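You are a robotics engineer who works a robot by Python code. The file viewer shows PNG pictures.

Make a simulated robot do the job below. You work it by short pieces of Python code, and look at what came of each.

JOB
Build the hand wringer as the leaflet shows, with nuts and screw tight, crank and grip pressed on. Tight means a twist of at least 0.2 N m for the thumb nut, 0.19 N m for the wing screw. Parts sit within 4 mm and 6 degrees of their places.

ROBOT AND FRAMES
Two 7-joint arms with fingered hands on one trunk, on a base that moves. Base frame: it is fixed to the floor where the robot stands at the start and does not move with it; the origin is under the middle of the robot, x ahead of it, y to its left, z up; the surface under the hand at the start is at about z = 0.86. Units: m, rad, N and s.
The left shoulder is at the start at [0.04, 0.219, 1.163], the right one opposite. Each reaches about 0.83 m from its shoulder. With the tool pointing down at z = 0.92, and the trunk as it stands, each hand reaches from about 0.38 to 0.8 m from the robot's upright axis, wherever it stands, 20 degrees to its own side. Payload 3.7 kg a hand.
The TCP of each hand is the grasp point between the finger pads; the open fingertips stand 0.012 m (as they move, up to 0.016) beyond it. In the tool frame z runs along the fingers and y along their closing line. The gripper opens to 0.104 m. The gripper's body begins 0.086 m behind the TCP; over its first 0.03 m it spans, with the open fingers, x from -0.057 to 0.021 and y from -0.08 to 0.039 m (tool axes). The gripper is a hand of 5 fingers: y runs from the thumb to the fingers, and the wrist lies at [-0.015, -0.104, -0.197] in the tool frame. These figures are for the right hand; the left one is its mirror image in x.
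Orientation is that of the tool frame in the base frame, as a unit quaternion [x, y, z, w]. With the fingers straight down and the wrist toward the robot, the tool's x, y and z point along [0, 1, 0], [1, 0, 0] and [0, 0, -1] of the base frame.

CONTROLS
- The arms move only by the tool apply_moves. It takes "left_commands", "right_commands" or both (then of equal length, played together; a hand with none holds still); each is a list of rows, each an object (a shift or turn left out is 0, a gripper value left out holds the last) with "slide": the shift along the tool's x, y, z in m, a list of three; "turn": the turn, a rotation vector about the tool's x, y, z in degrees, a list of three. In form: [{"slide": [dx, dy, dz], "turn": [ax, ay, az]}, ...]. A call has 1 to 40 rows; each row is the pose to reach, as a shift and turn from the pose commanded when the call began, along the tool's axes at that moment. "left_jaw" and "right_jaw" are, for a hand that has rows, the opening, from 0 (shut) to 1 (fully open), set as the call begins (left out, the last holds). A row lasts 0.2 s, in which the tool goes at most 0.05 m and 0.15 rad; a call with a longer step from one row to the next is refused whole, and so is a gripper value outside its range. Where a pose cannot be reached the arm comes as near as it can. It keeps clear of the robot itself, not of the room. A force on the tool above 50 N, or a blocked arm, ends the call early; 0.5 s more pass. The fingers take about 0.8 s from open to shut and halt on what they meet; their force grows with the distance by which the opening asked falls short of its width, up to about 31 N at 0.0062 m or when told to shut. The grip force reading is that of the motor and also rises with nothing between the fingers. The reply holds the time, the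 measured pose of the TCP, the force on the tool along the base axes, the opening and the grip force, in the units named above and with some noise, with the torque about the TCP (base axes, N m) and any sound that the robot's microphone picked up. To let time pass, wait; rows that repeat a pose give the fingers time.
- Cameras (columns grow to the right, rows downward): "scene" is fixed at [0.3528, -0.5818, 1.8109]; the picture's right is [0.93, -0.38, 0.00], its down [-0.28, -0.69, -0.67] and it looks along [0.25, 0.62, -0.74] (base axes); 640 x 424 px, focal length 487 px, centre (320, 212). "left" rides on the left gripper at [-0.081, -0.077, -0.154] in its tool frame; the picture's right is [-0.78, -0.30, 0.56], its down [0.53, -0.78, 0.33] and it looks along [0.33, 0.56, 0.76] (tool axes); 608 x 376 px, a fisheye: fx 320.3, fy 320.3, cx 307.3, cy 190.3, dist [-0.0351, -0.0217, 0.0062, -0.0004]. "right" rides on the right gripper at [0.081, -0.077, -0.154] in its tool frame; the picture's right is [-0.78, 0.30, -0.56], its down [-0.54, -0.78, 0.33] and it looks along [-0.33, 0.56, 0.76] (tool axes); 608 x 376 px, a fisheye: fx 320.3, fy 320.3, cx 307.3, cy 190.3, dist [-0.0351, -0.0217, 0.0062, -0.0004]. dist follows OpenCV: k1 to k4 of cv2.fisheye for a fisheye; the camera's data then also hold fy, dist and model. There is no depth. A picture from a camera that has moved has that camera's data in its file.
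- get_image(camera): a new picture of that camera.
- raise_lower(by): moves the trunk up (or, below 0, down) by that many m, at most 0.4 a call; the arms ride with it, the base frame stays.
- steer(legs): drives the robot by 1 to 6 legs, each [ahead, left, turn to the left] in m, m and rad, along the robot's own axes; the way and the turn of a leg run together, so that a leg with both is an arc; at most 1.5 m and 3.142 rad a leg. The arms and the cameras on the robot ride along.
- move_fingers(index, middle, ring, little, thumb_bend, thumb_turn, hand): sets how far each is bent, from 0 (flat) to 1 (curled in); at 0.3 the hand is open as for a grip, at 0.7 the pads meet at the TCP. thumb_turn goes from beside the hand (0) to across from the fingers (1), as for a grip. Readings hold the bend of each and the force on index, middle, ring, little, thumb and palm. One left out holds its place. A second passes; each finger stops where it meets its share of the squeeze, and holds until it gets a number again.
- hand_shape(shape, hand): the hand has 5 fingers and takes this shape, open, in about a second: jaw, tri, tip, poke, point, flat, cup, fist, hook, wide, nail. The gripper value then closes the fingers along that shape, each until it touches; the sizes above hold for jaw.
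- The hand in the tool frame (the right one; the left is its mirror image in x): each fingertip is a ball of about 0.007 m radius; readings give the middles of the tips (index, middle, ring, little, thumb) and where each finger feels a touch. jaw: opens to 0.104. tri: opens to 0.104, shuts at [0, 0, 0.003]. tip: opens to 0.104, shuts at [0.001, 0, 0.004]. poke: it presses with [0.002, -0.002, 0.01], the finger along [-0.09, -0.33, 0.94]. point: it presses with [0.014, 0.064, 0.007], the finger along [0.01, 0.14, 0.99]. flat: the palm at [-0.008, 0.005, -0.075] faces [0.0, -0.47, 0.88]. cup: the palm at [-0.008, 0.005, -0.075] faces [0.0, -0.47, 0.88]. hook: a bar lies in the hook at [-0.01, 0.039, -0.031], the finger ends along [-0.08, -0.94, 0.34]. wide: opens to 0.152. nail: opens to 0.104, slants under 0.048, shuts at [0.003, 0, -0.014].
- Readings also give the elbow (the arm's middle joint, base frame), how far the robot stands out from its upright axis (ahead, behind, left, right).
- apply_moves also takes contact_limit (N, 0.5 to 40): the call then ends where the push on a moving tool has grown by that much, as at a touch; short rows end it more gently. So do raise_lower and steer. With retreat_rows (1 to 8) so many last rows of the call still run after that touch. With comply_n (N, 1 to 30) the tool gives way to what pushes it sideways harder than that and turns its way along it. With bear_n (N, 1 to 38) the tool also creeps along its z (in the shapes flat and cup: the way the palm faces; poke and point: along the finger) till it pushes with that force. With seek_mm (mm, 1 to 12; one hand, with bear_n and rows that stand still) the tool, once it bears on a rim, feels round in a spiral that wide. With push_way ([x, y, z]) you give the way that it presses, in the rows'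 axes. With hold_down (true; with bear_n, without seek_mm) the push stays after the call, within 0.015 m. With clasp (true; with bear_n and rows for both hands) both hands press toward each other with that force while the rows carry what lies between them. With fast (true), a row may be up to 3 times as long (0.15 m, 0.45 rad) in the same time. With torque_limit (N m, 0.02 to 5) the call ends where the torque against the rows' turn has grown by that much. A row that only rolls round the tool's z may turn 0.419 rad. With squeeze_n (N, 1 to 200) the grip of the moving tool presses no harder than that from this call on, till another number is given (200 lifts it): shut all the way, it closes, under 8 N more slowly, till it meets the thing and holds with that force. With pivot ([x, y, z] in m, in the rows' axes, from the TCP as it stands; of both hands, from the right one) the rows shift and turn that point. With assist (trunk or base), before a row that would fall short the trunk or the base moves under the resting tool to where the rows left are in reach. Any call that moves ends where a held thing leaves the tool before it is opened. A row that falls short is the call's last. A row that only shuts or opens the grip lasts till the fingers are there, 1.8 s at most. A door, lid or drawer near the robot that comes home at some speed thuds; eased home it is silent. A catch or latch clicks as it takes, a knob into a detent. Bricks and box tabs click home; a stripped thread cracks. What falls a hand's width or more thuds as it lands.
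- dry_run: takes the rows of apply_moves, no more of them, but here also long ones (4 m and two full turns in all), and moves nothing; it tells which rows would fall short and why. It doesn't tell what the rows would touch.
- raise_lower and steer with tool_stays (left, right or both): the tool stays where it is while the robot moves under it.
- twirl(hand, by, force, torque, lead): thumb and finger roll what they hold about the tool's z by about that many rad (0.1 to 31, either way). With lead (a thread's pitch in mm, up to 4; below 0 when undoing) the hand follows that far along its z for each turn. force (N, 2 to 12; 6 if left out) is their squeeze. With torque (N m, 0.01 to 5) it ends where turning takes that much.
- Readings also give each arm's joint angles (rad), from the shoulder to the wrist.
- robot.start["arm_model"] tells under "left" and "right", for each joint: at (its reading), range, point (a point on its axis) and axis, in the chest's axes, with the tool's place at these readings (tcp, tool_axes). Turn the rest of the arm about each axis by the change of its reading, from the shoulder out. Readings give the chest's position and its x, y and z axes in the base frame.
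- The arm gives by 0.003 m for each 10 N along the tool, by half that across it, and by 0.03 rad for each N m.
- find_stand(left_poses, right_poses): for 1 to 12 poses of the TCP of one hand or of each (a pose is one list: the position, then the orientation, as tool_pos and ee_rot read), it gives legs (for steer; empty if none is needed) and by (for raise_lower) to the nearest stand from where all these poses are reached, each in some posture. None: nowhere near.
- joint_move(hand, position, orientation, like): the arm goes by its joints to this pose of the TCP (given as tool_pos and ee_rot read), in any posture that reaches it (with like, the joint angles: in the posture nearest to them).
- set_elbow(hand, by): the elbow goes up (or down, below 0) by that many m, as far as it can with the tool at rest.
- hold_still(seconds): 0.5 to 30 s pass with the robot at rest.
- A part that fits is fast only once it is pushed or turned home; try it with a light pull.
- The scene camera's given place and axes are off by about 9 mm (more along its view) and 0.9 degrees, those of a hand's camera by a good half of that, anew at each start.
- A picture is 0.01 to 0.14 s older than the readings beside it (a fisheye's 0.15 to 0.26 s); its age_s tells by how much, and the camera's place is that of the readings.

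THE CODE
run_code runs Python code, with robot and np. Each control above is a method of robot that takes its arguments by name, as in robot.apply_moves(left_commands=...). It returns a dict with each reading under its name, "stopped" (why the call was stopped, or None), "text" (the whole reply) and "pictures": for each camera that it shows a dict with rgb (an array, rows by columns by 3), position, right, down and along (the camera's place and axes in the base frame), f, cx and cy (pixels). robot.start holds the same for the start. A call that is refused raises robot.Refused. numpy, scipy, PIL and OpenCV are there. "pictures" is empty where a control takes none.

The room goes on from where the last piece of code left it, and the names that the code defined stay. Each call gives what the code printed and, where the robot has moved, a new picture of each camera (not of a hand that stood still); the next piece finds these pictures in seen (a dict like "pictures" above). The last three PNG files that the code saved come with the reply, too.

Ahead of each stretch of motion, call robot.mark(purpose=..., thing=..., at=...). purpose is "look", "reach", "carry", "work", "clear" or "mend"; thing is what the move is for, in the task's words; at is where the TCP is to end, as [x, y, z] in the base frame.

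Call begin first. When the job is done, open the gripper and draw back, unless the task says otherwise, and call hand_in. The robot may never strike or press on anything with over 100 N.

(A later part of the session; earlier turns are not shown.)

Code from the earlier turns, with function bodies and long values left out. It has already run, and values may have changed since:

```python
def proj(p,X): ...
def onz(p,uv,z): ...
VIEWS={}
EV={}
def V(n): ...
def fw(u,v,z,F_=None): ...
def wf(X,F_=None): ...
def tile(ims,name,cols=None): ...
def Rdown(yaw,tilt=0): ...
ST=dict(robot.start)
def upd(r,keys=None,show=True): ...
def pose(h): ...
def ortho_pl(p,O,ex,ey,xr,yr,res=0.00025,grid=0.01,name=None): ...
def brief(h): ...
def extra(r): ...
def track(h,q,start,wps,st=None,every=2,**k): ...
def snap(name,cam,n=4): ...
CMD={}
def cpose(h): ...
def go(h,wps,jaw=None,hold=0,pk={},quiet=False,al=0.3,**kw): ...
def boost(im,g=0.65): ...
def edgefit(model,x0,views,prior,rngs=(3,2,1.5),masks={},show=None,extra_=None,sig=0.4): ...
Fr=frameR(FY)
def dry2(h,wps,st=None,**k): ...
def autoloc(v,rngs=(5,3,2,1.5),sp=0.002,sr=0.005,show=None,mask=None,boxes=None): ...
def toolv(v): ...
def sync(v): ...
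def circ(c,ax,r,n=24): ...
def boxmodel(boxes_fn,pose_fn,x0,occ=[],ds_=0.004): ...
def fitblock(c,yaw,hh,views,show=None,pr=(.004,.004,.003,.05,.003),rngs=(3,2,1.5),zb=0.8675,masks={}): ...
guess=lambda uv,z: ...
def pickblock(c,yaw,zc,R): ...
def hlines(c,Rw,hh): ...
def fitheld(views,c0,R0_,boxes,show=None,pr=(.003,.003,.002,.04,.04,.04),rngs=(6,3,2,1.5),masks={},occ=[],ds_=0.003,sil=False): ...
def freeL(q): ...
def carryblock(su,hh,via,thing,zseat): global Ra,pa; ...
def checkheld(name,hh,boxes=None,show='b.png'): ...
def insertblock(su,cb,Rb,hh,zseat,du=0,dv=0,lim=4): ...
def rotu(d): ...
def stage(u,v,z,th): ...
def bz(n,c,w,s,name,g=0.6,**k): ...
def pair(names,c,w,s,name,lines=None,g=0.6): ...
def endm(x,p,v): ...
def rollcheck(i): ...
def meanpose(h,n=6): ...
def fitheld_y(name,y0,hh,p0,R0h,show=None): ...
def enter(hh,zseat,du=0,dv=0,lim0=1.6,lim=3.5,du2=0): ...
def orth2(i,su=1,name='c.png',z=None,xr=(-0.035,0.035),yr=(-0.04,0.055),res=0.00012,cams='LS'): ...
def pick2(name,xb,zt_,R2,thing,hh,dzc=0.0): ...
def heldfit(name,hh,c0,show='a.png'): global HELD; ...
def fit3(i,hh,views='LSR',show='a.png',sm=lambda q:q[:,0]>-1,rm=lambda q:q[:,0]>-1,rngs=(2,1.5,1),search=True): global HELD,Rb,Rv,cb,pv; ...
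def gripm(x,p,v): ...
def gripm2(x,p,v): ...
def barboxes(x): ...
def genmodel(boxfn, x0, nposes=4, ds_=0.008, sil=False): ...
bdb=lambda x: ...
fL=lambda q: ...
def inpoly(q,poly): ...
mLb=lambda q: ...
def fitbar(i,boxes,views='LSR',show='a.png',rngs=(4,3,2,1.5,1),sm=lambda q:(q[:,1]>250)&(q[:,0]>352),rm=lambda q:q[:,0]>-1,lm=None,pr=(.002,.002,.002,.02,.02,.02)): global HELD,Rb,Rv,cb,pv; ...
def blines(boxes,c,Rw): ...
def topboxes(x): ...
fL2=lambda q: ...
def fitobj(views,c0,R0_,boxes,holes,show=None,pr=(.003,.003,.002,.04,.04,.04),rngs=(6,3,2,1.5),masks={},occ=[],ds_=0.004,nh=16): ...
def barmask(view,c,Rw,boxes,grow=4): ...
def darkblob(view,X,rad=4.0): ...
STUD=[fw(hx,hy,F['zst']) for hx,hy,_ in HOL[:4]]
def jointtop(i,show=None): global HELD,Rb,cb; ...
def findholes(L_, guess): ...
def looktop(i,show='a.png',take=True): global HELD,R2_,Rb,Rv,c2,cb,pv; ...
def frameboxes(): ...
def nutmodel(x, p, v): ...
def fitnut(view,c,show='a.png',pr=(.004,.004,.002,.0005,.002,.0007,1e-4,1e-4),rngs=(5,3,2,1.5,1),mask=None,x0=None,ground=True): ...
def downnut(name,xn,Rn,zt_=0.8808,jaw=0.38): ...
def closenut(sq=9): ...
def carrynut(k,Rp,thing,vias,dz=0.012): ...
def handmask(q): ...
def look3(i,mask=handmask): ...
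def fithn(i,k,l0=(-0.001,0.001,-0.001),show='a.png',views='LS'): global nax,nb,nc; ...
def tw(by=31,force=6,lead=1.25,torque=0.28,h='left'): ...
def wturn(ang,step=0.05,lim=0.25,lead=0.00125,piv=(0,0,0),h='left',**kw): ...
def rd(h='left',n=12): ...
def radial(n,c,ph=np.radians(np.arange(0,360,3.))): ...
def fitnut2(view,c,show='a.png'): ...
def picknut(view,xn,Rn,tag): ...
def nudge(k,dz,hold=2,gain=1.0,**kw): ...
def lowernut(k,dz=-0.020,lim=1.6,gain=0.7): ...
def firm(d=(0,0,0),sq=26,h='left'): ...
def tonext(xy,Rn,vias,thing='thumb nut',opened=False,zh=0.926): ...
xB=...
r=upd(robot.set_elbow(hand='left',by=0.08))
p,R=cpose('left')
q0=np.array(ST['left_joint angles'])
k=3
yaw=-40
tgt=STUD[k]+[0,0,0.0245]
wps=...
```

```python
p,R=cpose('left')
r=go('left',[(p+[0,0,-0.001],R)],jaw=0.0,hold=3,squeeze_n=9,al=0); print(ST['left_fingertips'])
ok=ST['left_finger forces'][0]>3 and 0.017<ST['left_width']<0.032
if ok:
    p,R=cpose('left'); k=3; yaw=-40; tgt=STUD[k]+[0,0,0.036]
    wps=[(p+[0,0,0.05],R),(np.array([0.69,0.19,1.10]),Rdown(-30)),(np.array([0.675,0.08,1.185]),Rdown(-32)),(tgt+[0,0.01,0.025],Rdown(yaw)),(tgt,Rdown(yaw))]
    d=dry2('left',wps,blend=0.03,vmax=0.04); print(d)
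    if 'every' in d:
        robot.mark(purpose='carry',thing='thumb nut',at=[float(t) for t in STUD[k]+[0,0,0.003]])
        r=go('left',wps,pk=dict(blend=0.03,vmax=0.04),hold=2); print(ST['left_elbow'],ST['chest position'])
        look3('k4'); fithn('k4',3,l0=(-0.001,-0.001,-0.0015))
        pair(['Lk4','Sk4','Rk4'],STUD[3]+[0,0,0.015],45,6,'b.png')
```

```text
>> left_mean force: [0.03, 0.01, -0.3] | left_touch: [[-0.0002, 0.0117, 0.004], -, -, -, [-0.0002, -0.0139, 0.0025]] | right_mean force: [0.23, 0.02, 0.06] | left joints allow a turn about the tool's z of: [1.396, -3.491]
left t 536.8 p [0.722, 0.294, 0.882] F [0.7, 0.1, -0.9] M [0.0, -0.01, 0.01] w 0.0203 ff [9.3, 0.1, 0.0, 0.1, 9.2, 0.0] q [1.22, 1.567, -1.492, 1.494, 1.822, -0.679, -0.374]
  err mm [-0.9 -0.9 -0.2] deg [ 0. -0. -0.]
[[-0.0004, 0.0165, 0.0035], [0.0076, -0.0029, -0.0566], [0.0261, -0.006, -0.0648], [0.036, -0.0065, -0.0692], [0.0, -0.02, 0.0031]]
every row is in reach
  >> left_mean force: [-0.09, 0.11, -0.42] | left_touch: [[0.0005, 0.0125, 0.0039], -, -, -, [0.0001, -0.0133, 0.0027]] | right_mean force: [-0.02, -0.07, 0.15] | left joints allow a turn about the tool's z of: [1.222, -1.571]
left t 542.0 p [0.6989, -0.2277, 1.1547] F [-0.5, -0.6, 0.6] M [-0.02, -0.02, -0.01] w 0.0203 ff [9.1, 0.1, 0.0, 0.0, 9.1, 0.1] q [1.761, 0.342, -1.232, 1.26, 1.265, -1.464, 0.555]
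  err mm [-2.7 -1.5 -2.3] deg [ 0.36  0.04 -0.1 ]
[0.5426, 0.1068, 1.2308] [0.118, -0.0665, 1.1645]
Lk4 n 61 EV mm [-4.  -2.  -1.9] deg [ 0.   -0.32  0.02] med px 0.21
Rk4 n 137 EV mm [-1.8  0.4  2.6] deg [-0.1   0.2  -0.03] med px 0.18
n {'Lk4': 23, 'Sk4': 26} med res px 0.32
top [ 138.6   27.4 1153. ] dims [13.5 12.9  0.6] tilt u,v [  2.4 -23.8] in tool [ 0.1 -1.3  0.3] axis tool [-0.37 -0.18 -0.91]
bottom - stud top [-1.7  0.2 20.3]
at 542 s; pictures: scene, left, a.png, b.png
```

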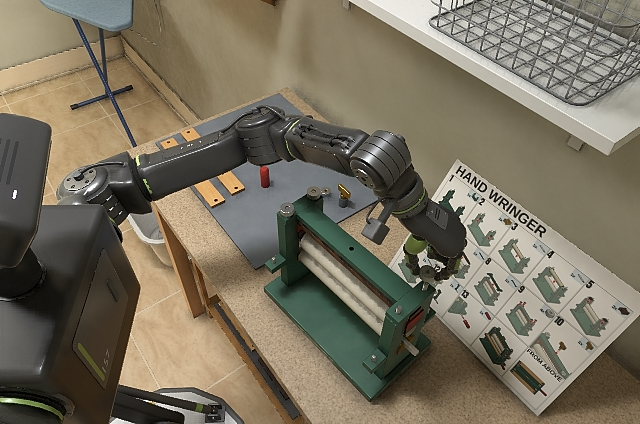

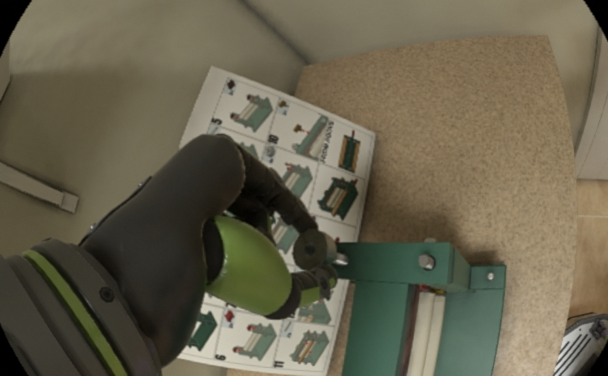

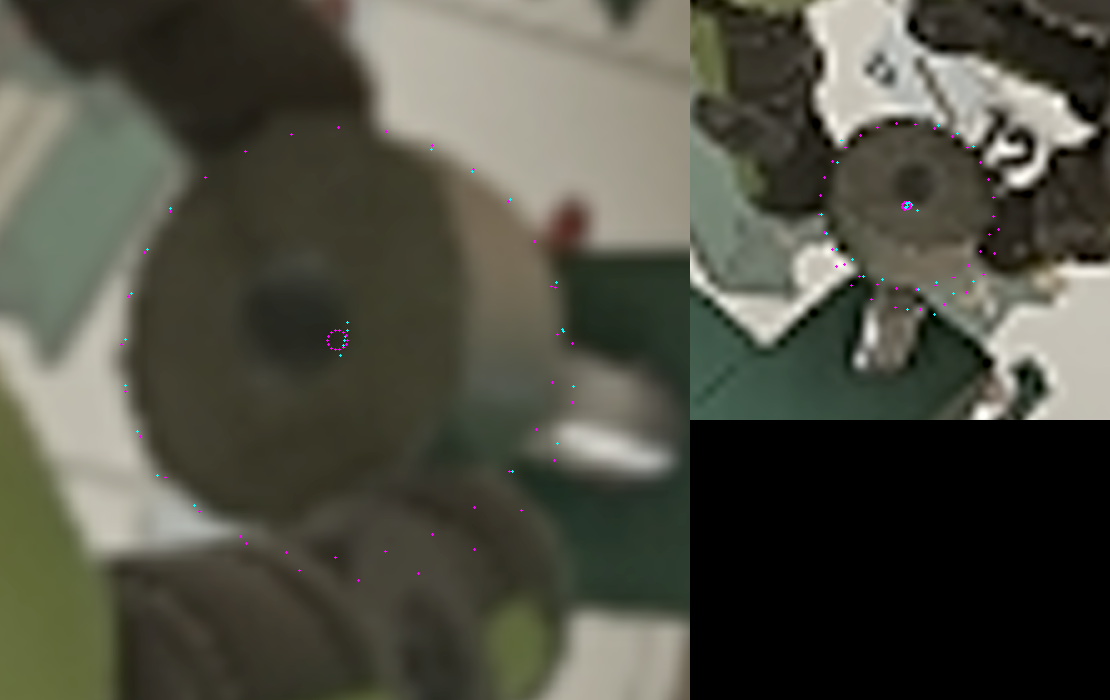

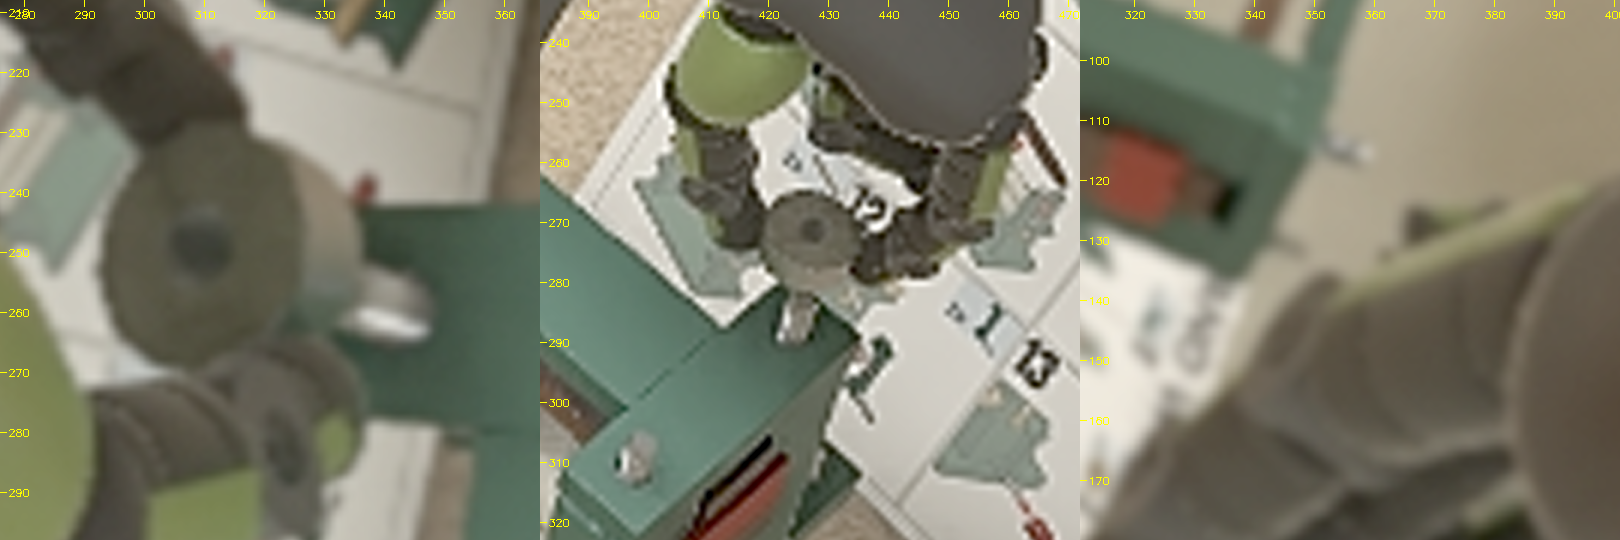

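```python
def fithn(i,k,l0=(-0.001,0.001,-0.001),show='a.png',views='LS',tp_=0.03,rngs=(2.5,2,1.5,1)):
    global nc,nax,nb
    L_,S_='L'+i,'S'+i; pv,Rv=toolv(L_); c=pv+Rv@np.array(l0)
    tp=[pv+Rv@np.array(ST['left_fingertips'][j]) for j in(0,4)]
    def notfinger(v,rad):
        vv=V(v); qs=proj(vv,np.array(tp)); sc=vv['f']/np.linalg.norm(c-vv['position']) if 'f' in vv else 1
        return lambda q:np.min(np.linalg.norm(q[:,None]-qs[None],axis=2),1)>rad*sc
    x=edgefit(nutmodel,[*c,0.0131,0.0103,0.0043,0,0],[v+i for v in views],(.002,.002,.002,.0001,.0003,.0001,tp_,tp_),rngs=rngs,show=show,masks={L_:notfinger(L_,0.009),S_:notfinger(S_,0.007)})
    nc=x[:3]; nax=np.array([x[6],x[7],1.]); nax/=np.linalg.norm(nax); nb=nc-nax*x[4]
    print('top',np.round(wf(nc)*1000,1),'dims',np.round(x[3:6]*1000,1),'tilt u,v',np.round(np.degrees(Fr.T@nax)[:2],1),'in tool',np.round(Rv.T@(nc-pv)*1000,1),'axis tool',np.round(Rv.T@nax,2))
    print('bottom - stud top',np.round(Fr.T@(nb-STUD[k])*1000,1))
def tri2(pairs):
    A=np.zeros((3,3)); b=np.zeros(3)
    for n,uv in pairs:
        vv=V(n); X=onz(vv,np.array(uv,float),0.5); d=np.ravel(X)-vv['position']; d/=np.linalg.norm(d); M_=np.eye(3)-np.outer(d,d); A+=M_; b+=M_@vv['position']
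    return np.linalg.solve(A,b)
X=tri2([('Lk4',(309.3,248.3)),('Sk4',(426.6,270.8))]); pv,Rv=toolv('Lk4'); l0=Rv.T@(X-pv); print(wf(X),l0)
fithn('k4',3,l0=l0)
ims=[]
for n in ['Lk4','Sk4']:
    vv=dict(V(n)); vv['rgb']=boost(vv['rgb'],0.6)
    ims.append(ortho_pl(vv,fw(0.1398,0,1.107),Fr[:,0],-Fr[:,1],(-0.04,0.04),(-0.06,0.06),0.00014,0.01))
tile(ims,'b.png')
```

```text
[0.1386 0.0244 1.1629] [-0.0024 -0.0028 -0.0096]
n {'Lk4': 27, 'Sk4': 37} med res px 0.27
top [ 138.6   26.6 1159.4] dims [12.5 10.3  2.7] tilt u,v [0.4 0.6] in tool [-0.5 -1.7 -6. ] axis tool [ 0.01  0.01 -1.  ]
bottom - stud top [-1.3 -6.1 28.1]
at 542 s; pictures: a.png, b.png
```

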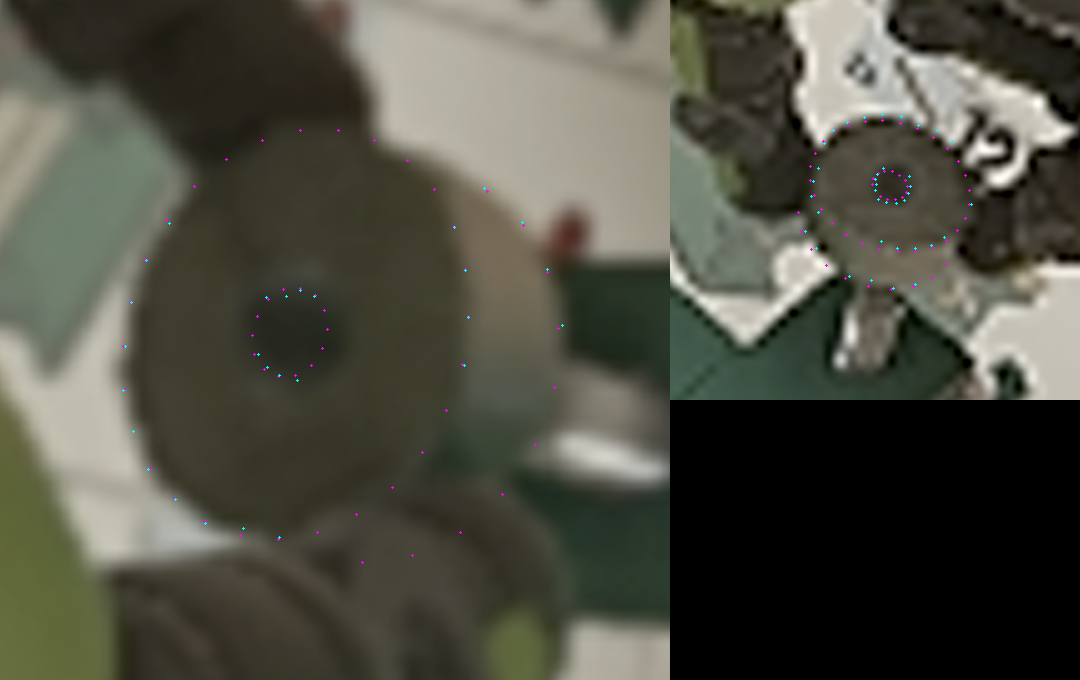

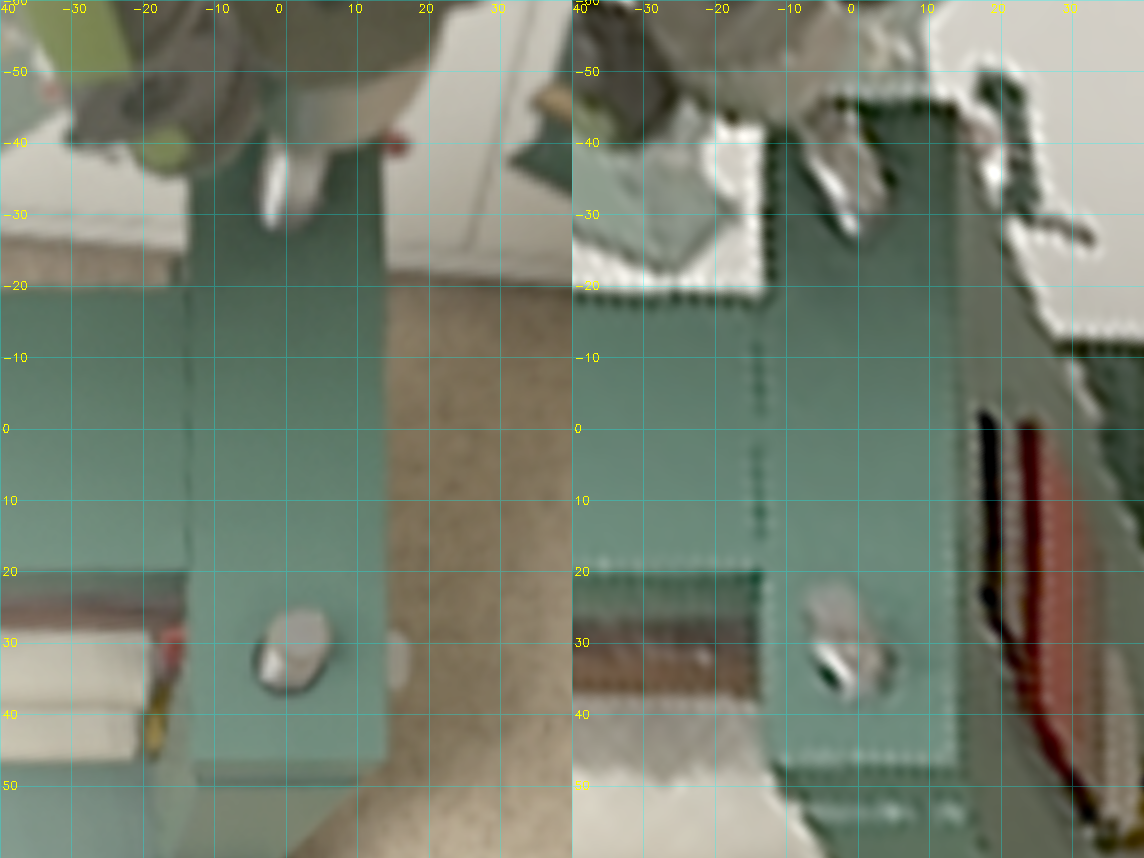

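```python
pv,Rv=toolv('Lk4'); l_=np.array([0.0013,0,-0.0027]); nt=pv+Rv@l_; print(np.round(wf(nt)*1000,1))
d=STUD[3]+[0,0,0.0185]-nt; print(d)
p,R=cpose('left')
r=go('left',[(p+d*[1,1,0.6],R),(p+d,R)],pk=dict(vmax=0.005,blend=0),hold=2,al=0,contact_limit=2.0)
look3('k5'); fithn('k5',3,l0=l_)
pair(['Lk5','Sk5','Rk5'],STUD[3]+[0,0,0.008],35,7,'b.png')
```

```text
[ 139.1   29.1 1156.1]
[ 0.0036  0.0005 -0.0165]
  >> left_mean force: [-0.03, 0.01, -0.21] | left_touch: [[0.0003, 0.0115, 0.0039], -, -, -, [0.0001, -0.0132, 0.0043]] | right_mean force: [0.55, -0.03, -0.28] | left joints allow a turn about the tool's z of: [1.222, -1.571]
left t 543.6 p [0.7026, -0.2249, 1.1393] F [-0.4, 0.0, -0.3] M [0.02, -0.04, 0.0] w 0.0203 ff [9.1, 0.0, 0.0, 0.0, 9.2, 0.1] q [1.731, 0.354, -1.237, 1.285, 1.248, -1.445, 0.564]
  err mm [-1.7  1.3 -0.5] deg [ 0.25  0.03 -0.07]
Lk5 n 49 EV mm [-3.9  0.1  0.7] deg [-0.09 -0.34  0.16] med px 0.17
Rk5 n 135 EV mm [-1.8  0.5  2.3] deg [-0.09  0.16 -0.03] med px 0.17
n {'Lk5': 25, 'Sk5': 33} med res px 0.15
top [ 138.4   32.  1141.6] dims [13.  10.5  4.4] tilt u,v [1.9 1.9] in tool [ 1.5  0.6 -2.3] axis tool [ 0.02  0.05 -1.  ]
bottom - stud top [-1.8 -0.9 10. ]
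at 544 s; pictures: scene, left, a.png, b.png
```

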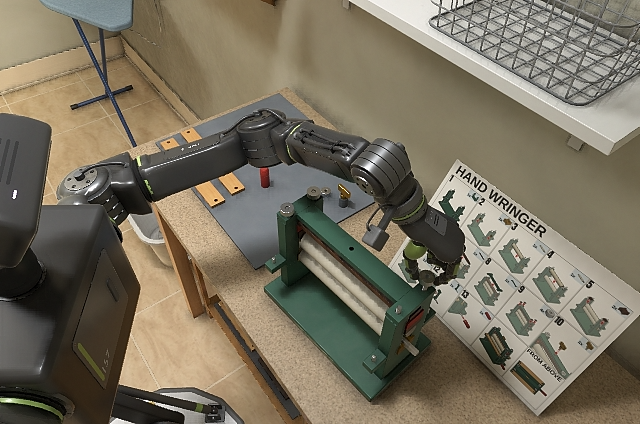

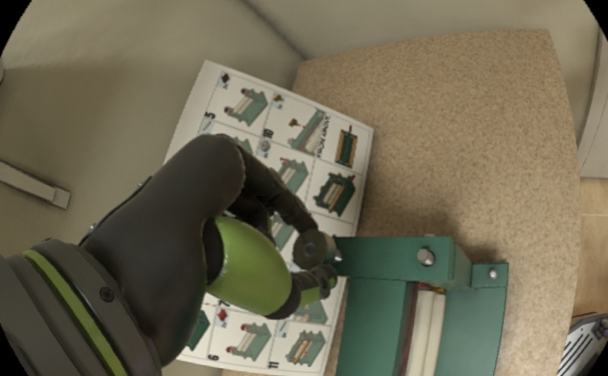

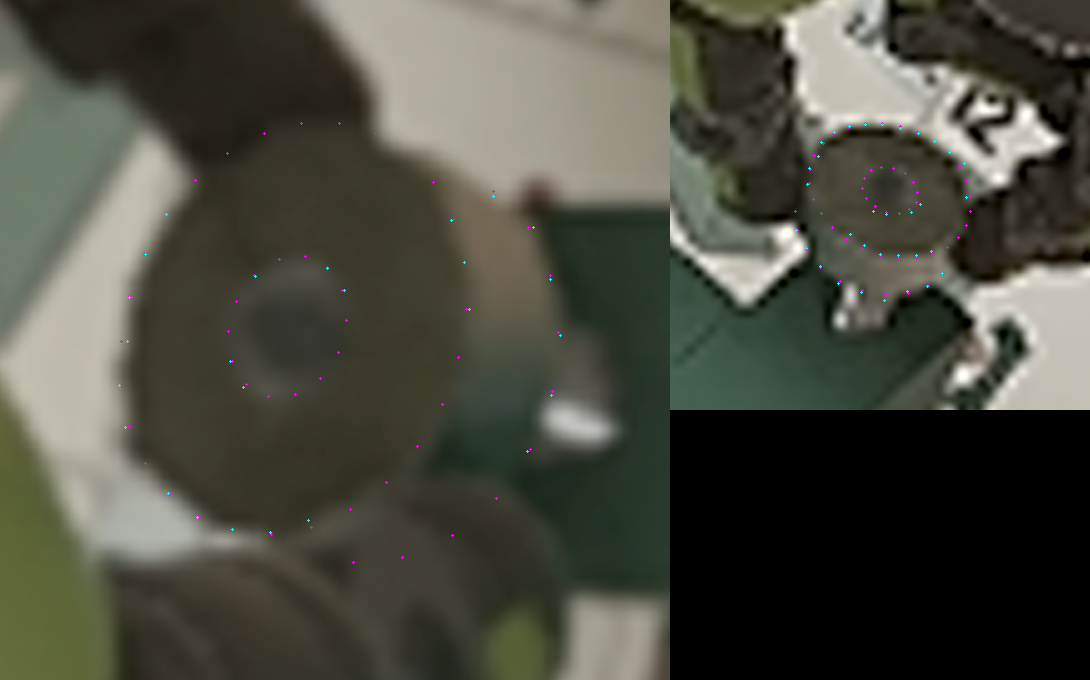

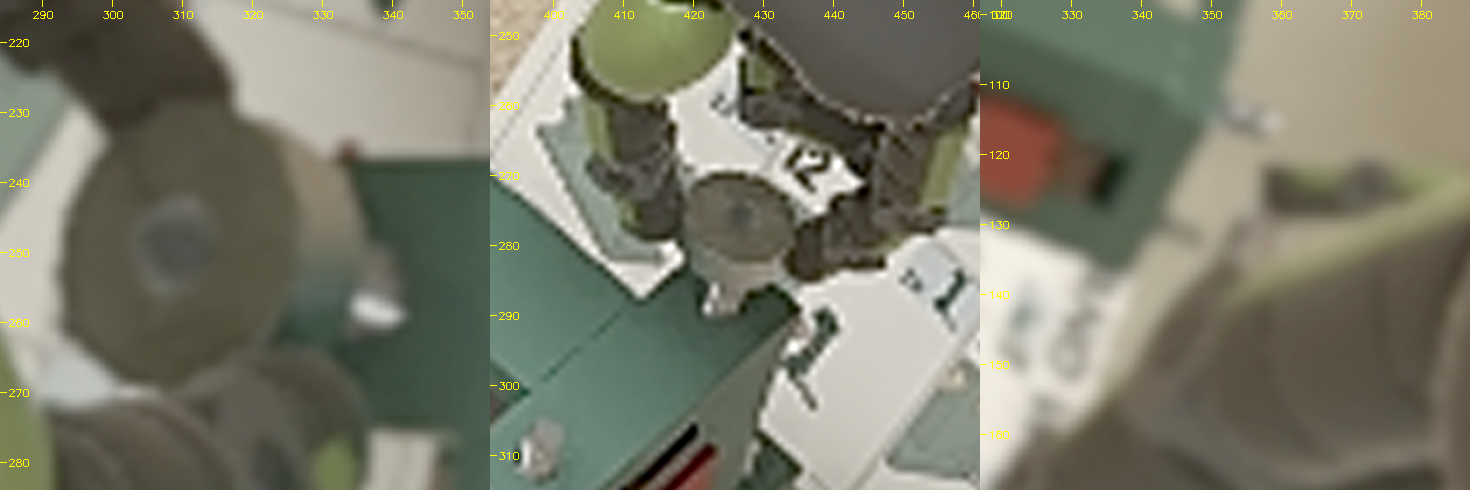

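```python
r=lowernut(3,dz=-0.021,lim=2.2,gain=0.8)
look3('k6'); fithn('k6',3,l0=(0.0015,0.0005,-0.0023)); print(ST['left_touch'],ST['left_elbow'])
pair(['Lk6','Sk6','Rk6'],STUD[3]+[0,0,0.002],35,7,'b.png')
```

```text
STOPPED: stopped in row 10 (left hand): the force on the tool changed by as much as was asked; the commanded pose now lies on the row's line, as far along as the tool got
  >> left_touch: [[-0.0002, 0.0133, 0.0041], -, -, -, [0.0002, -0.0134, 0.0027]] | left joints allow a turn about the tool's z of: [1.222, -1.571] | stopped in row 10 (left hand): the force on the tool changed by as much as was asked; the commanded pose now lies on the row's line, as far along as the tool got
left t 546.0 p [0.7036, -0.2269, 1.1238] F [1.3, -0.9, -0.9] M [-0.06, -0.04, 0.0] w 0.0203 ff [10.0, 0.1, 0.0, 0.0, 8.2, 0.0] q [1.703, 0.361, -1.244, 1.307, 1.229, -1.426, 0.578]
  err mm [-1.9  0.4  5. ] deg [ 0.25  0.03 -0.07]
Lk6 n 51 EV mm [-5.1  0.4 -0.4] deg [ 0.04 -0.54  0.21] med px 0.24
Rk6 n 132 EV mm [-1.4  0.6  6.7] deg [-0.37  0.47 -0.02] med px 0.19
n {'Lk6': 25, 'Sk6': 33} med res px 0.26
top [ 140.3   32.9 1126.5] dims [13.1  9.8  3.9] tilt u,v [-0.6 -1. ] in tool [ 1.7  1.4 -1.3] axis tool [ 0.   -0.01 -1.  ]
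bottom - stud top [ 0.6  0.4 -4.4]
[[-0.0002, 0.0133, 0.0041], None, None, None, [0.0002, -0.0134, 0.0027]] [0.548, 0.1122, 1.2118]
at 546 s; pictures: scene, left, a.png, b.png
```

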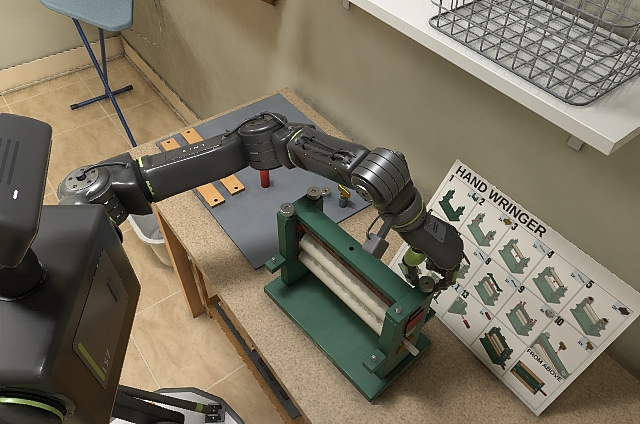

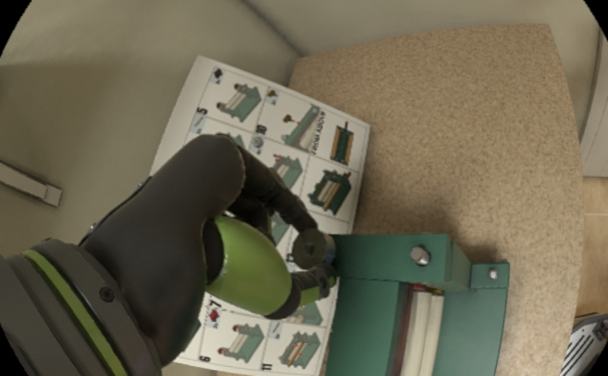

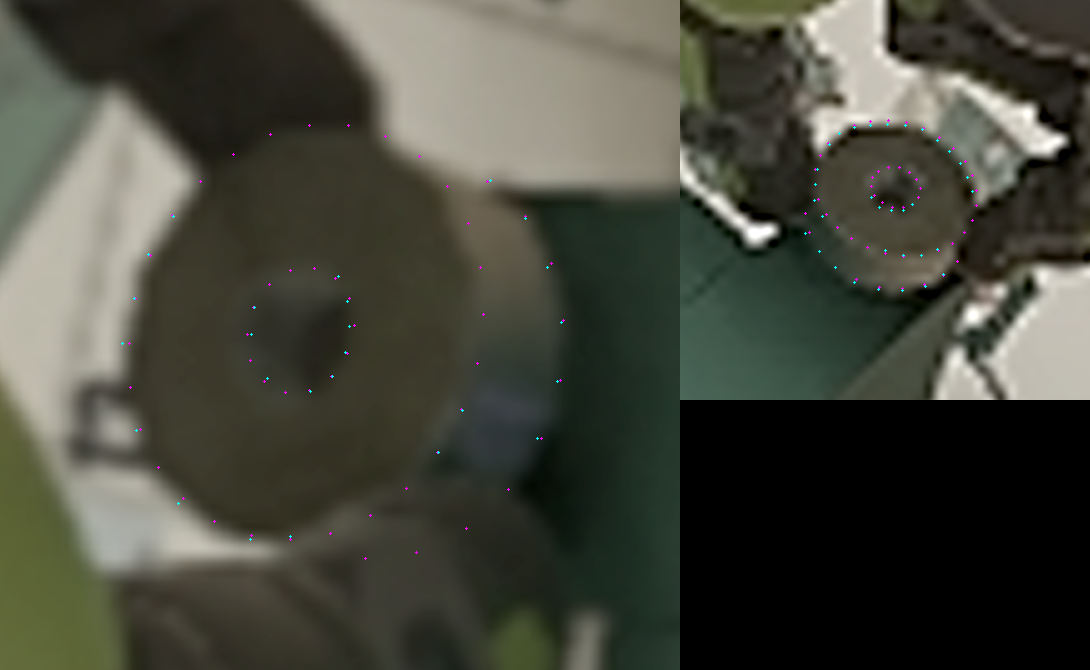

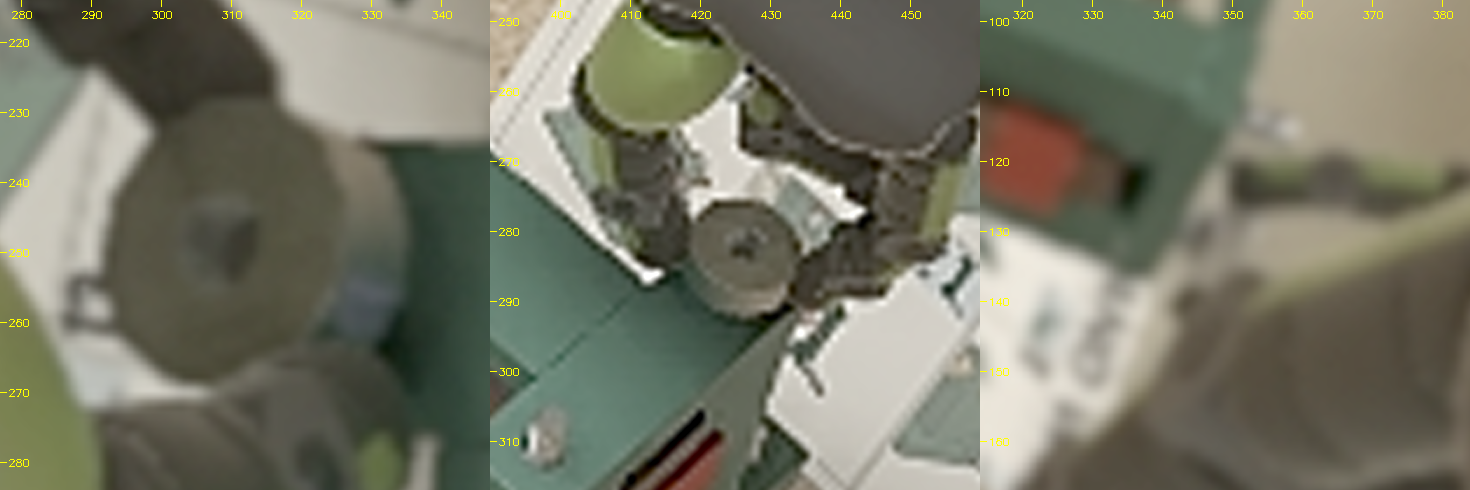

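```python
robot.mark(purpose='work',thing='thumb nut',at=[0.703,-0.226,1.12])
p,R=cpose('left')
r=go('left',[(p+R@np.array([0.001,0.0013,0]),R)],hold=1,al=0)
r=upd(robot.twirl(hand='left',by=15.5,force=8,lead=1.25)); CMD.clear(); extra(r); brief('left')
look3('k7'); fithn('k7',3,l0=(0.0005,0,-0.002)); print(ST['left_fingertips'][0],ST['left_fingertips'][4])
pair(['Lk7','Sk7'],STUD[3]+[0,0,0.002],35,8,'b.png')
```

```text
>> left_touch: [[0.0001, 0.012, 0.0046], -, -, -, [-0.0001, -0.014, 0.0025]] | left joints allow a turn about the tool's z of: [1.222, -1.571]
left t 546.7 p [0.7041, -0.2274, 1.1234] F [-2.1, -0.1, -1.1] M [0.0, 0.01, -0.03] w 0.0206 ff [8.2, 0.1, 0.0, 0.0, 9.9, 0.0] q [1.702, 0.36, -1.243, 1.297, 1.23, -1.422, 0.569]
  err mm [-1.1 -0.4 -0.4] deg [-0.06 -0.15 -0.1 ]
STOPPED: it turns too hard, or the strokes slip, at about 0.17 N m
  >> fingers rolled: 15.272 | strokes: 26
left t 598.2 p [0.7045, -0.2282, 1.1244] F [0.3, -1.2, 0.1] M [0.02, -0.03, 0.01] w 0.0312 ff [0.0, 0.0, 0.0, 0.0, 0.0, 0.1] q [1.702, 0.358, -1.243, 1.295, 1.227, -1.424, 0.569]
Lk7 n 51 EV mm [-3.4  0.2 -0.1] deg [-0.23 -0.43  0.21] med px 0.17
Rk7 n 128 EV mm [-0.9  0.7  6.8] deg [-0.38  0.49 -0.01] med px 0.17
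n {'Lk7': 35, 'Sk7': 36} med res px 0.27
top [ 140.    33.3 1122.4] dims [13.  10.   4.6] tilt u,v [-0.9 -0.2] in tool [ 0.4 -0.7  1.8] axis tool [ 0.01 -0.01 -1.  ]
bottom - stud top [ 0.3  0.7 -8.7]
[-0.0029, 0.0213, 0.0037] [0.0037, -0.0241, 0.0023]
at 598 s; pictures: scene, left, a.png, b.png
```

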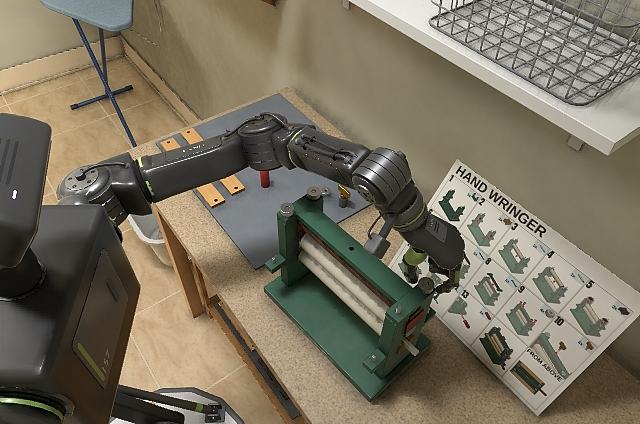

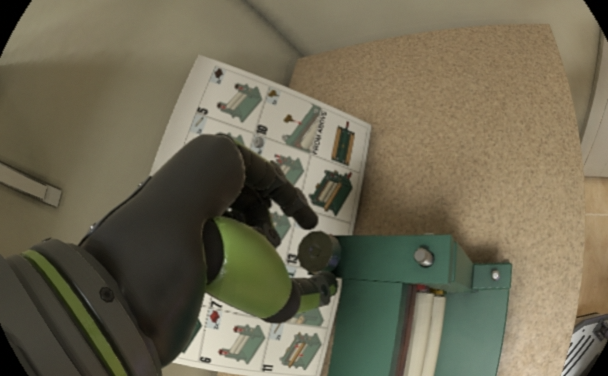

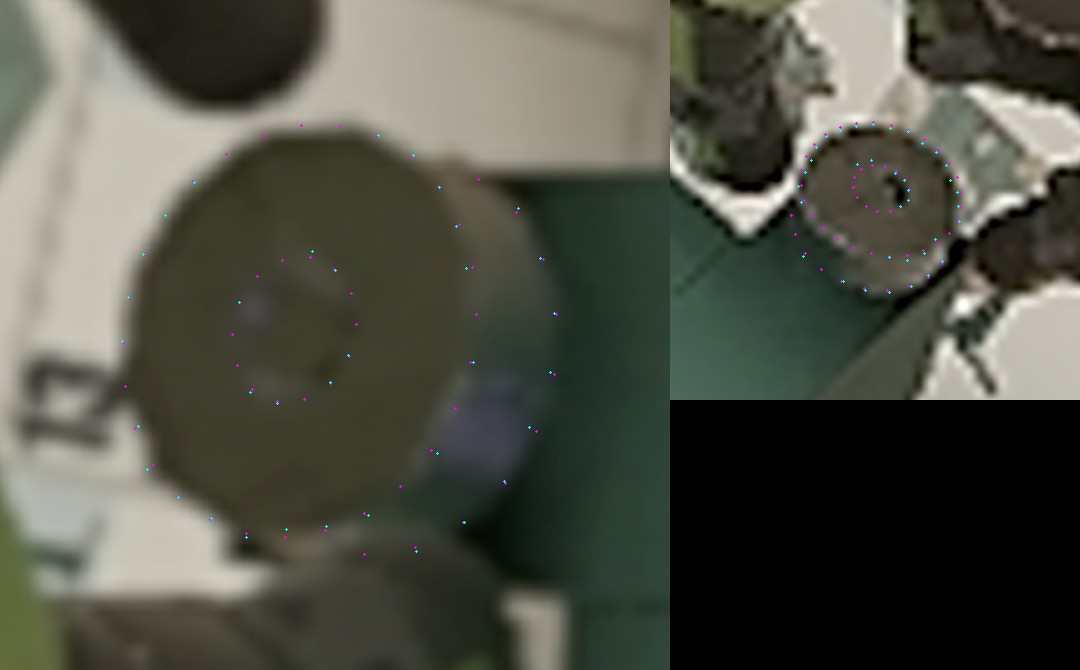

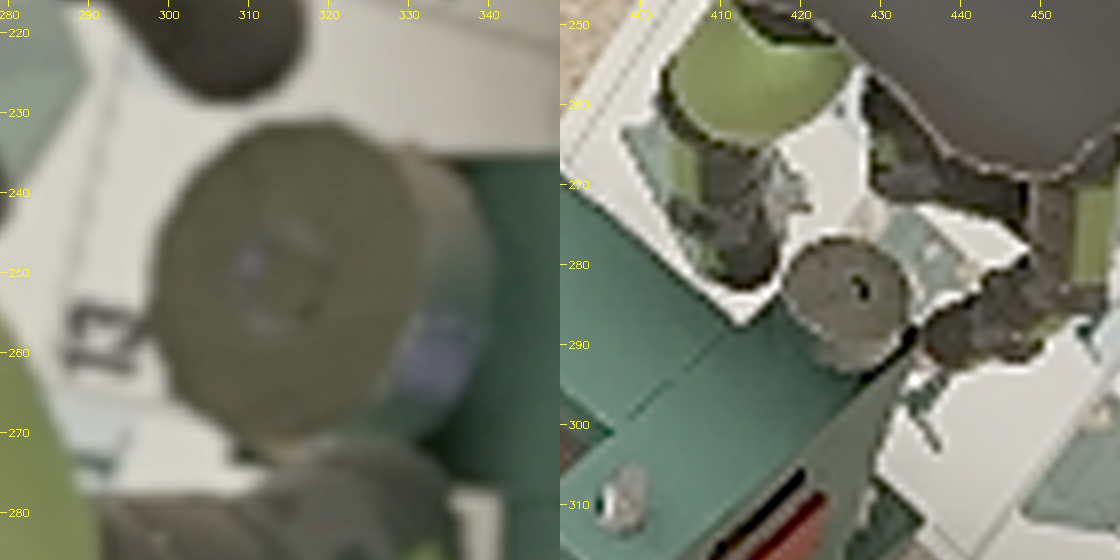

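```python
p,R=cpose('left')
r=go('left',[(p+R@np.array([0.0003,0.0,0.0037]),R)],jaw=0.32,hold=2,al=0)
look3('k8'); fithn('k8',3,l0=(0.0003,-0.0005,-0.0015)); print(ST['left_fingertips'][0],ST['left_fingertips'][4])
```

```text
>> left_mean force: [-0.55, 0.0, -0.02] | right_mean force: [0.16, -0.03, -0.39] | left joints allow a turn about the tool's z of: [1.222, -1.571]
left t 599.0 p [0.7042, -0.2269, 1.1201] F [0.0, -1.1, 0.8] M [0.0, 0.01, -0.02] w 0.0327 ff [0.0, 0.1, 0.0, 0.0, 0.0, 0.0] q [1.695, 0.361, -1.244, 1.304, 1.223, -1.421, 0.574]
  err mm [-0.5  1.1 -0.6] deg [-0.  0.  0.]
Lk8 n 49 EV mm [-4.9 -0.4  0.4] deg [-0.04 -0.35  0.1 ] med px 0.24
Rk8 n 130 EV mm [-1.3  0.8  6.9] deg [-0.38  0.47 -0.03] med px 0.19
n {'Lk8': 34, 'Sk8': 31} med res px 0.25
top [ 140.1   33.1 1122.5] dims [13.1  9.9  4.4] tilt u,v [-0.4 -1.6] in tool [ 1.3  0.3 -1.2] axis tool [-0.01 -0.02 -1.  ]
bottom - stud top [ 0.3  0.8 -8.4]
[0.0007, 0.0222, 0.0039] [0.0004, -0.0242, 0.0033]
at 599 s; pictures: scene, left, a.png
```

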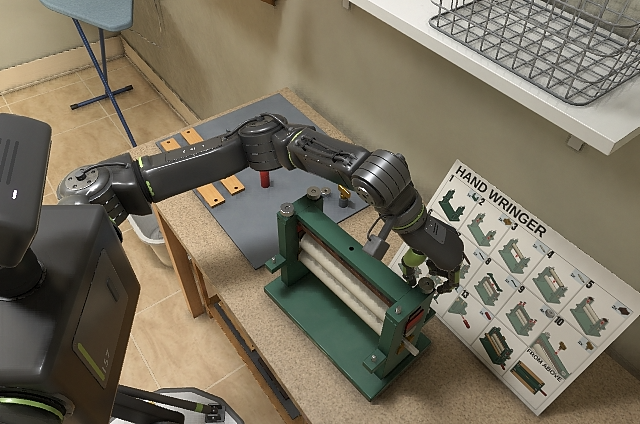

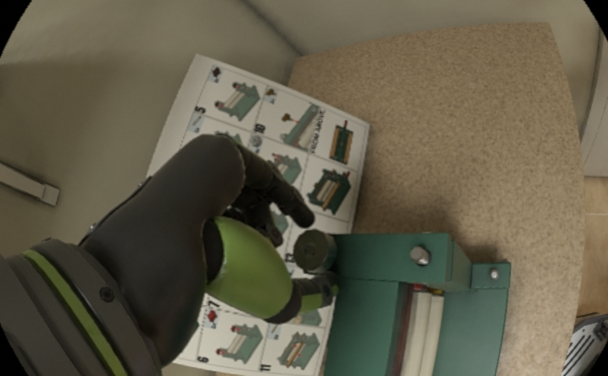

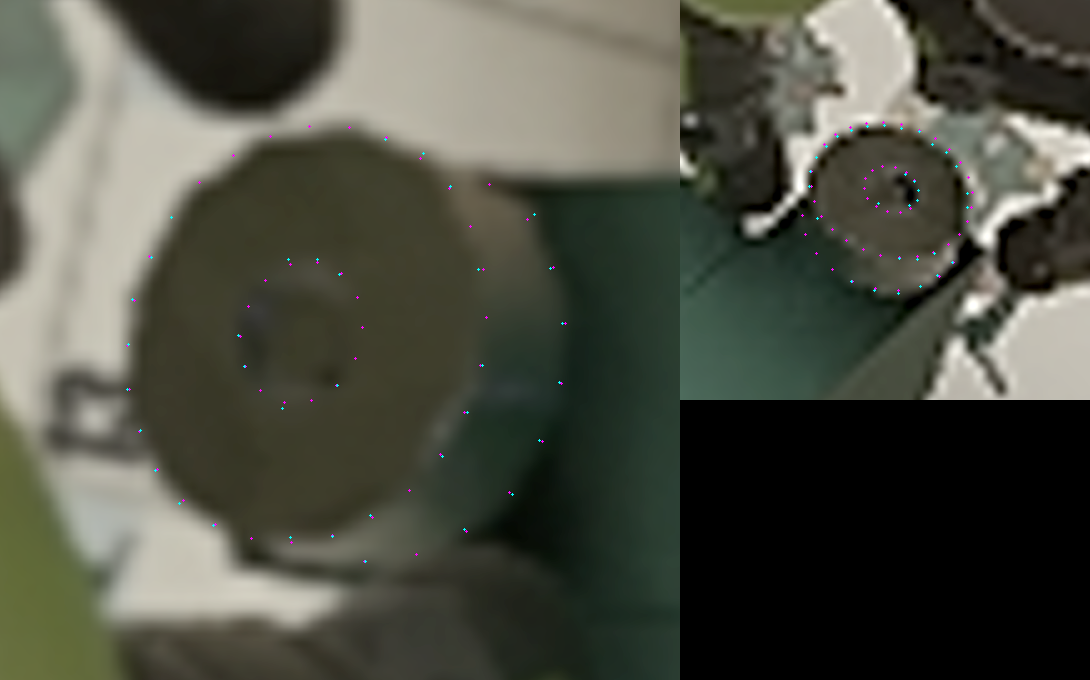

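```python
firm((0.001,0.001,0.0003),sq=29)
if np.linalg.norm(ST['left_contact_force'][:2])<4:
    r=wturn(1.1,step=0.05,lim=0.26)
```

```text
>> left_mean force: [-0.68, 0.27, 0.56] | left_touch: [[0.0, 0.0096, 0.0047], -, -, -, [-0.0002, -0.0163, 0.0031]] | right_mean force: [0.02, 0.06, 0.06] | left joints allow a turn about the tool's z of: [1.222, -1.571]
left t 600.8 p [0.7052, -0.2281, 1.1189] F [-1.3, 1.0, 0.1] M [0.0, -0.01, 0.07] w 0.0153 ff [29.0, 0.0, 0.0, 0.0, 30.0, 0.1] q [1.693, 0.36, -1.244, 1.295, 1.222, -1.415, 0.569]
  err mm [-0.9 -0.3 -1.5] deg [0. 0. 0.]
F tool [-0.2 -0.7 -0.6] [[0.0, 0.0096, 0.0047], None, None, None, [-0.0002, -0.0163, 0.0031]]
STOPPED: stopped in row 9 (left hand): the held thing left the tool; the commanded pose is now the measured one
  >> left_touch: [[-0.0025, 0.0041, 0.0004], -, -, -, -] | left joints allow a turn about the tool's z of: [0.873, -1.92] | stopped in row 9 (left hand): the held thing left the tool; the commanded pose is now the measured one
left t 604.1 p [0.7143, -0.2339, 1.1197] F [12.8, -10.1, -3.6] M [0.02, -0.08, 0.09] w 0.0064 ff [28.1, 0.0, 0.0, 0.0, 0.0, 0.0] q [1.649, 0.358, -1.15, 1.178, 1.395, -1.354, 0.08]
turned 0.372 Mz tool -0.09
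at 604 s; pictures: scene, left
```

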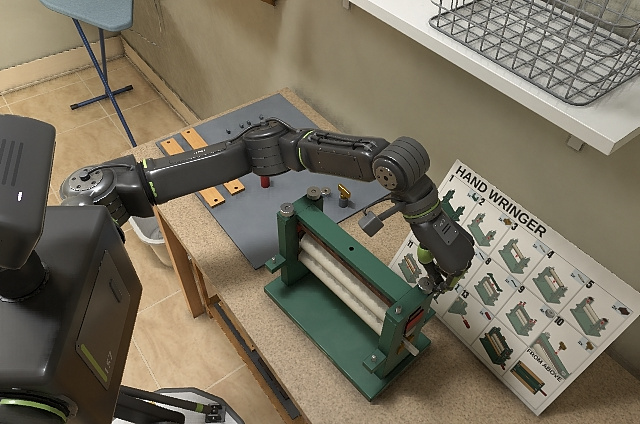

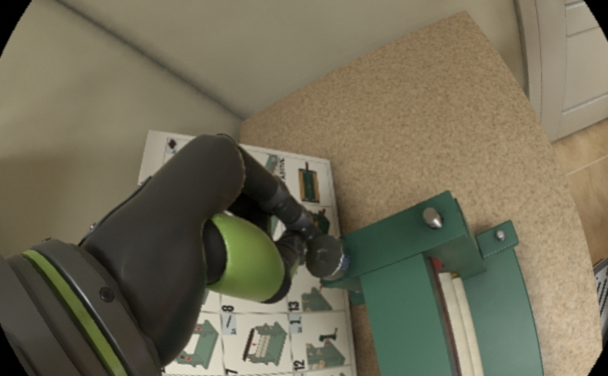

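```python
print(ST['left_fingertips'])
robot.mark(purpose='mend',thing='thumb nut',at=[0.705,-0.228,1.142])
CMD.clear(); p,R=pose('left')
r=go('left',[(p+[-0.001,0.001,0.003],R),(p+[-0.001,0.001,0.022],R)],pk=dict(vmax=0.007,blend=0,ease=False),jaw=0.5,hold=1,al=0,squeeze_n=200)
r=upd(robot.hand_shape(shape='tri',hand='left')); extra(r); brief('left'); print(ST['left_fingertips'],ST['left_bend']); CMD.clear()
look3('k9')
VIEWS['Sk9b']=VIEWS['Sk9']; EV['Sk9b']=EV['Si1b'].copy(); autoloc('Sk9b')
```

```text
[[-0.0024, 0.0058, 0.0024], [0.0093, -0.0025, -0.0594], [0.0249, -0.0037, -0.0661], [0.0372, -0.0054, -0.0704], [0.0067, 0.008, -0.0064]]
  >> left joints allow a turn about the tool's z of: [0.698, -1.92]
left t 606.2 p [0.7103, -0.2271, 1.1414] F [-0.2, -0.2, 0.0] M [-0.04, 0.03, -0.01] w 0.0525 ff [0.1, 0.0, 0.0, 0.1, 0.0, 0.0] q [1.684, 0.34, -1.136, 1.138, 1.41, -1.395, 0.065]
  err mm [-3.   5.8 -0.3] deg [ 0.19  0.17 -0.14]
left t 607.1 p [0.7103, -0.2273, 1.1414] F [-0.1, 0.1, 0.6] M [-0.02, -0.01, 0.03] w 0.0951 ff [0.1, 0.1, 0.1, 0.0, 0.1, 0.1] q [1.684, 0.34, -1.136, 1.138, 1.41, -1.395, 0.065]
[[-0.0076, 0.0593, 0.003], [0.0094, 0.0546, 0.0042], [0.0252, -0.0069, -0.0558], [0.0367, -0.0085, -0.0619], [0.0, -0.0603, 0.0023]] [0.3, 0.34, 0.95, 0.96, 0.33, 0.97]
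Lk9 n 56 EV mm [-2.4 -0.5 -0.7] deg [ 0.35 -0.07 -0.  ] med px 0.16
Rk9 n 133 EV mm [-1.3  1.   1.3] deg [-0.08 -0.   -0.09] med px 0.18
Sk9b n 160 EV mm [ 0.9 -0.5 -1.3] deg [0.04 0.02 0.02] med px 0.21
at 607 s; pictures: scene, left
```

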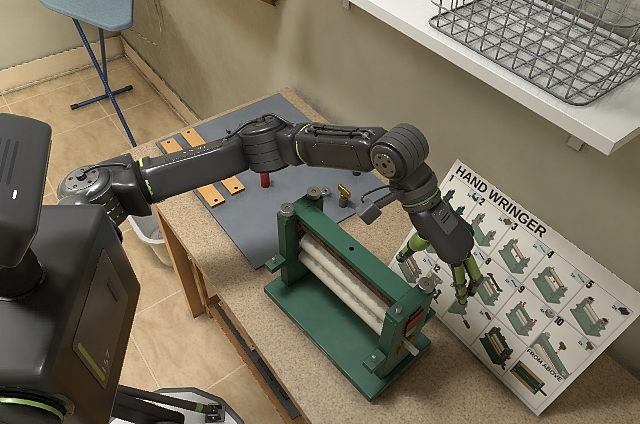

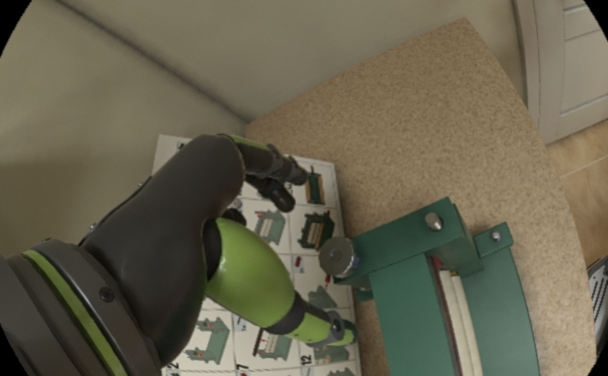

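```python
robot.mark(purpose='work',thing='thumb nut',at=[0.7045,-0.2265,1.12])
Rn=Rdown(-25); g_=np.array([0.7053,-0.2261,1.1205])-0.001*Rn[:,0]-0.0005*Rn[:,1]
r=go('left',[(g_+[0,0,0.018],Rdown(-32)),(g_,Rn)],pk=dict(vmax=0.006,wmax=0.12,blend=0),jaw=0.36,hold=2,al=0,contact_limit=3)
look3('l1'); fithn('l1',3,l0=(0.001,0.0005,-0.0015)); print(ST['left_fingertips'])
```

```text
>> left_mean force: [0.3, -0.41, 0.05] | right_mean force: [0.15, -0.29, 0.13] | left joints allow a turn about the tool's z of: [1.571, -1.396]
left t 609.6 p [0.7054, -0.2287, 1.1203] F [0.1, -0.6, -0.8] M [-0.03, -0.02, 0.02] w 0.0387 ff [0.1, 0.0, 0.0, 0.1, 0.0, 0.1] q [1.721, 0.321, -1.283, 1.314, 1.122, -1.515, 0.864]
  err mm [ 1.  -1.9 -0.2] deg [-0.22  0.13 -0.16]
Ll1 n 51 EV mm [-2.2 -0.  -1.2] deg [ 0.33  0.04 -0.  ] med px 0.3
Rl1 n 126 EV mm [-1.5  0.9  1.1] deg [-0.06 -0.   -0.11] med px 0.21
n {'Ll1': 38, 'Sl1': 34} med res px 0.12
top [ 140.3   32.4 1122.5] dims [12.9 10.1  4.6] tilt u,v [ 0.1 -1.1] in tool [ 1.2 -1.6 -3.8] axis tool [-0.01 -0.02 -1.  ]
bottom - stud top [ 0.5 -0.  -8.6]
[[-0.0079, 0.0261, 0.0042], [0.0087, 0.0255, 0.0036], [0.0249, -0.0073, -0.0548], [0.0367, -0.0085, -0.0619], [-0.0002, -0.0268, 0.0028]]
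at 610 s; pictures: scene, left, a.png
```

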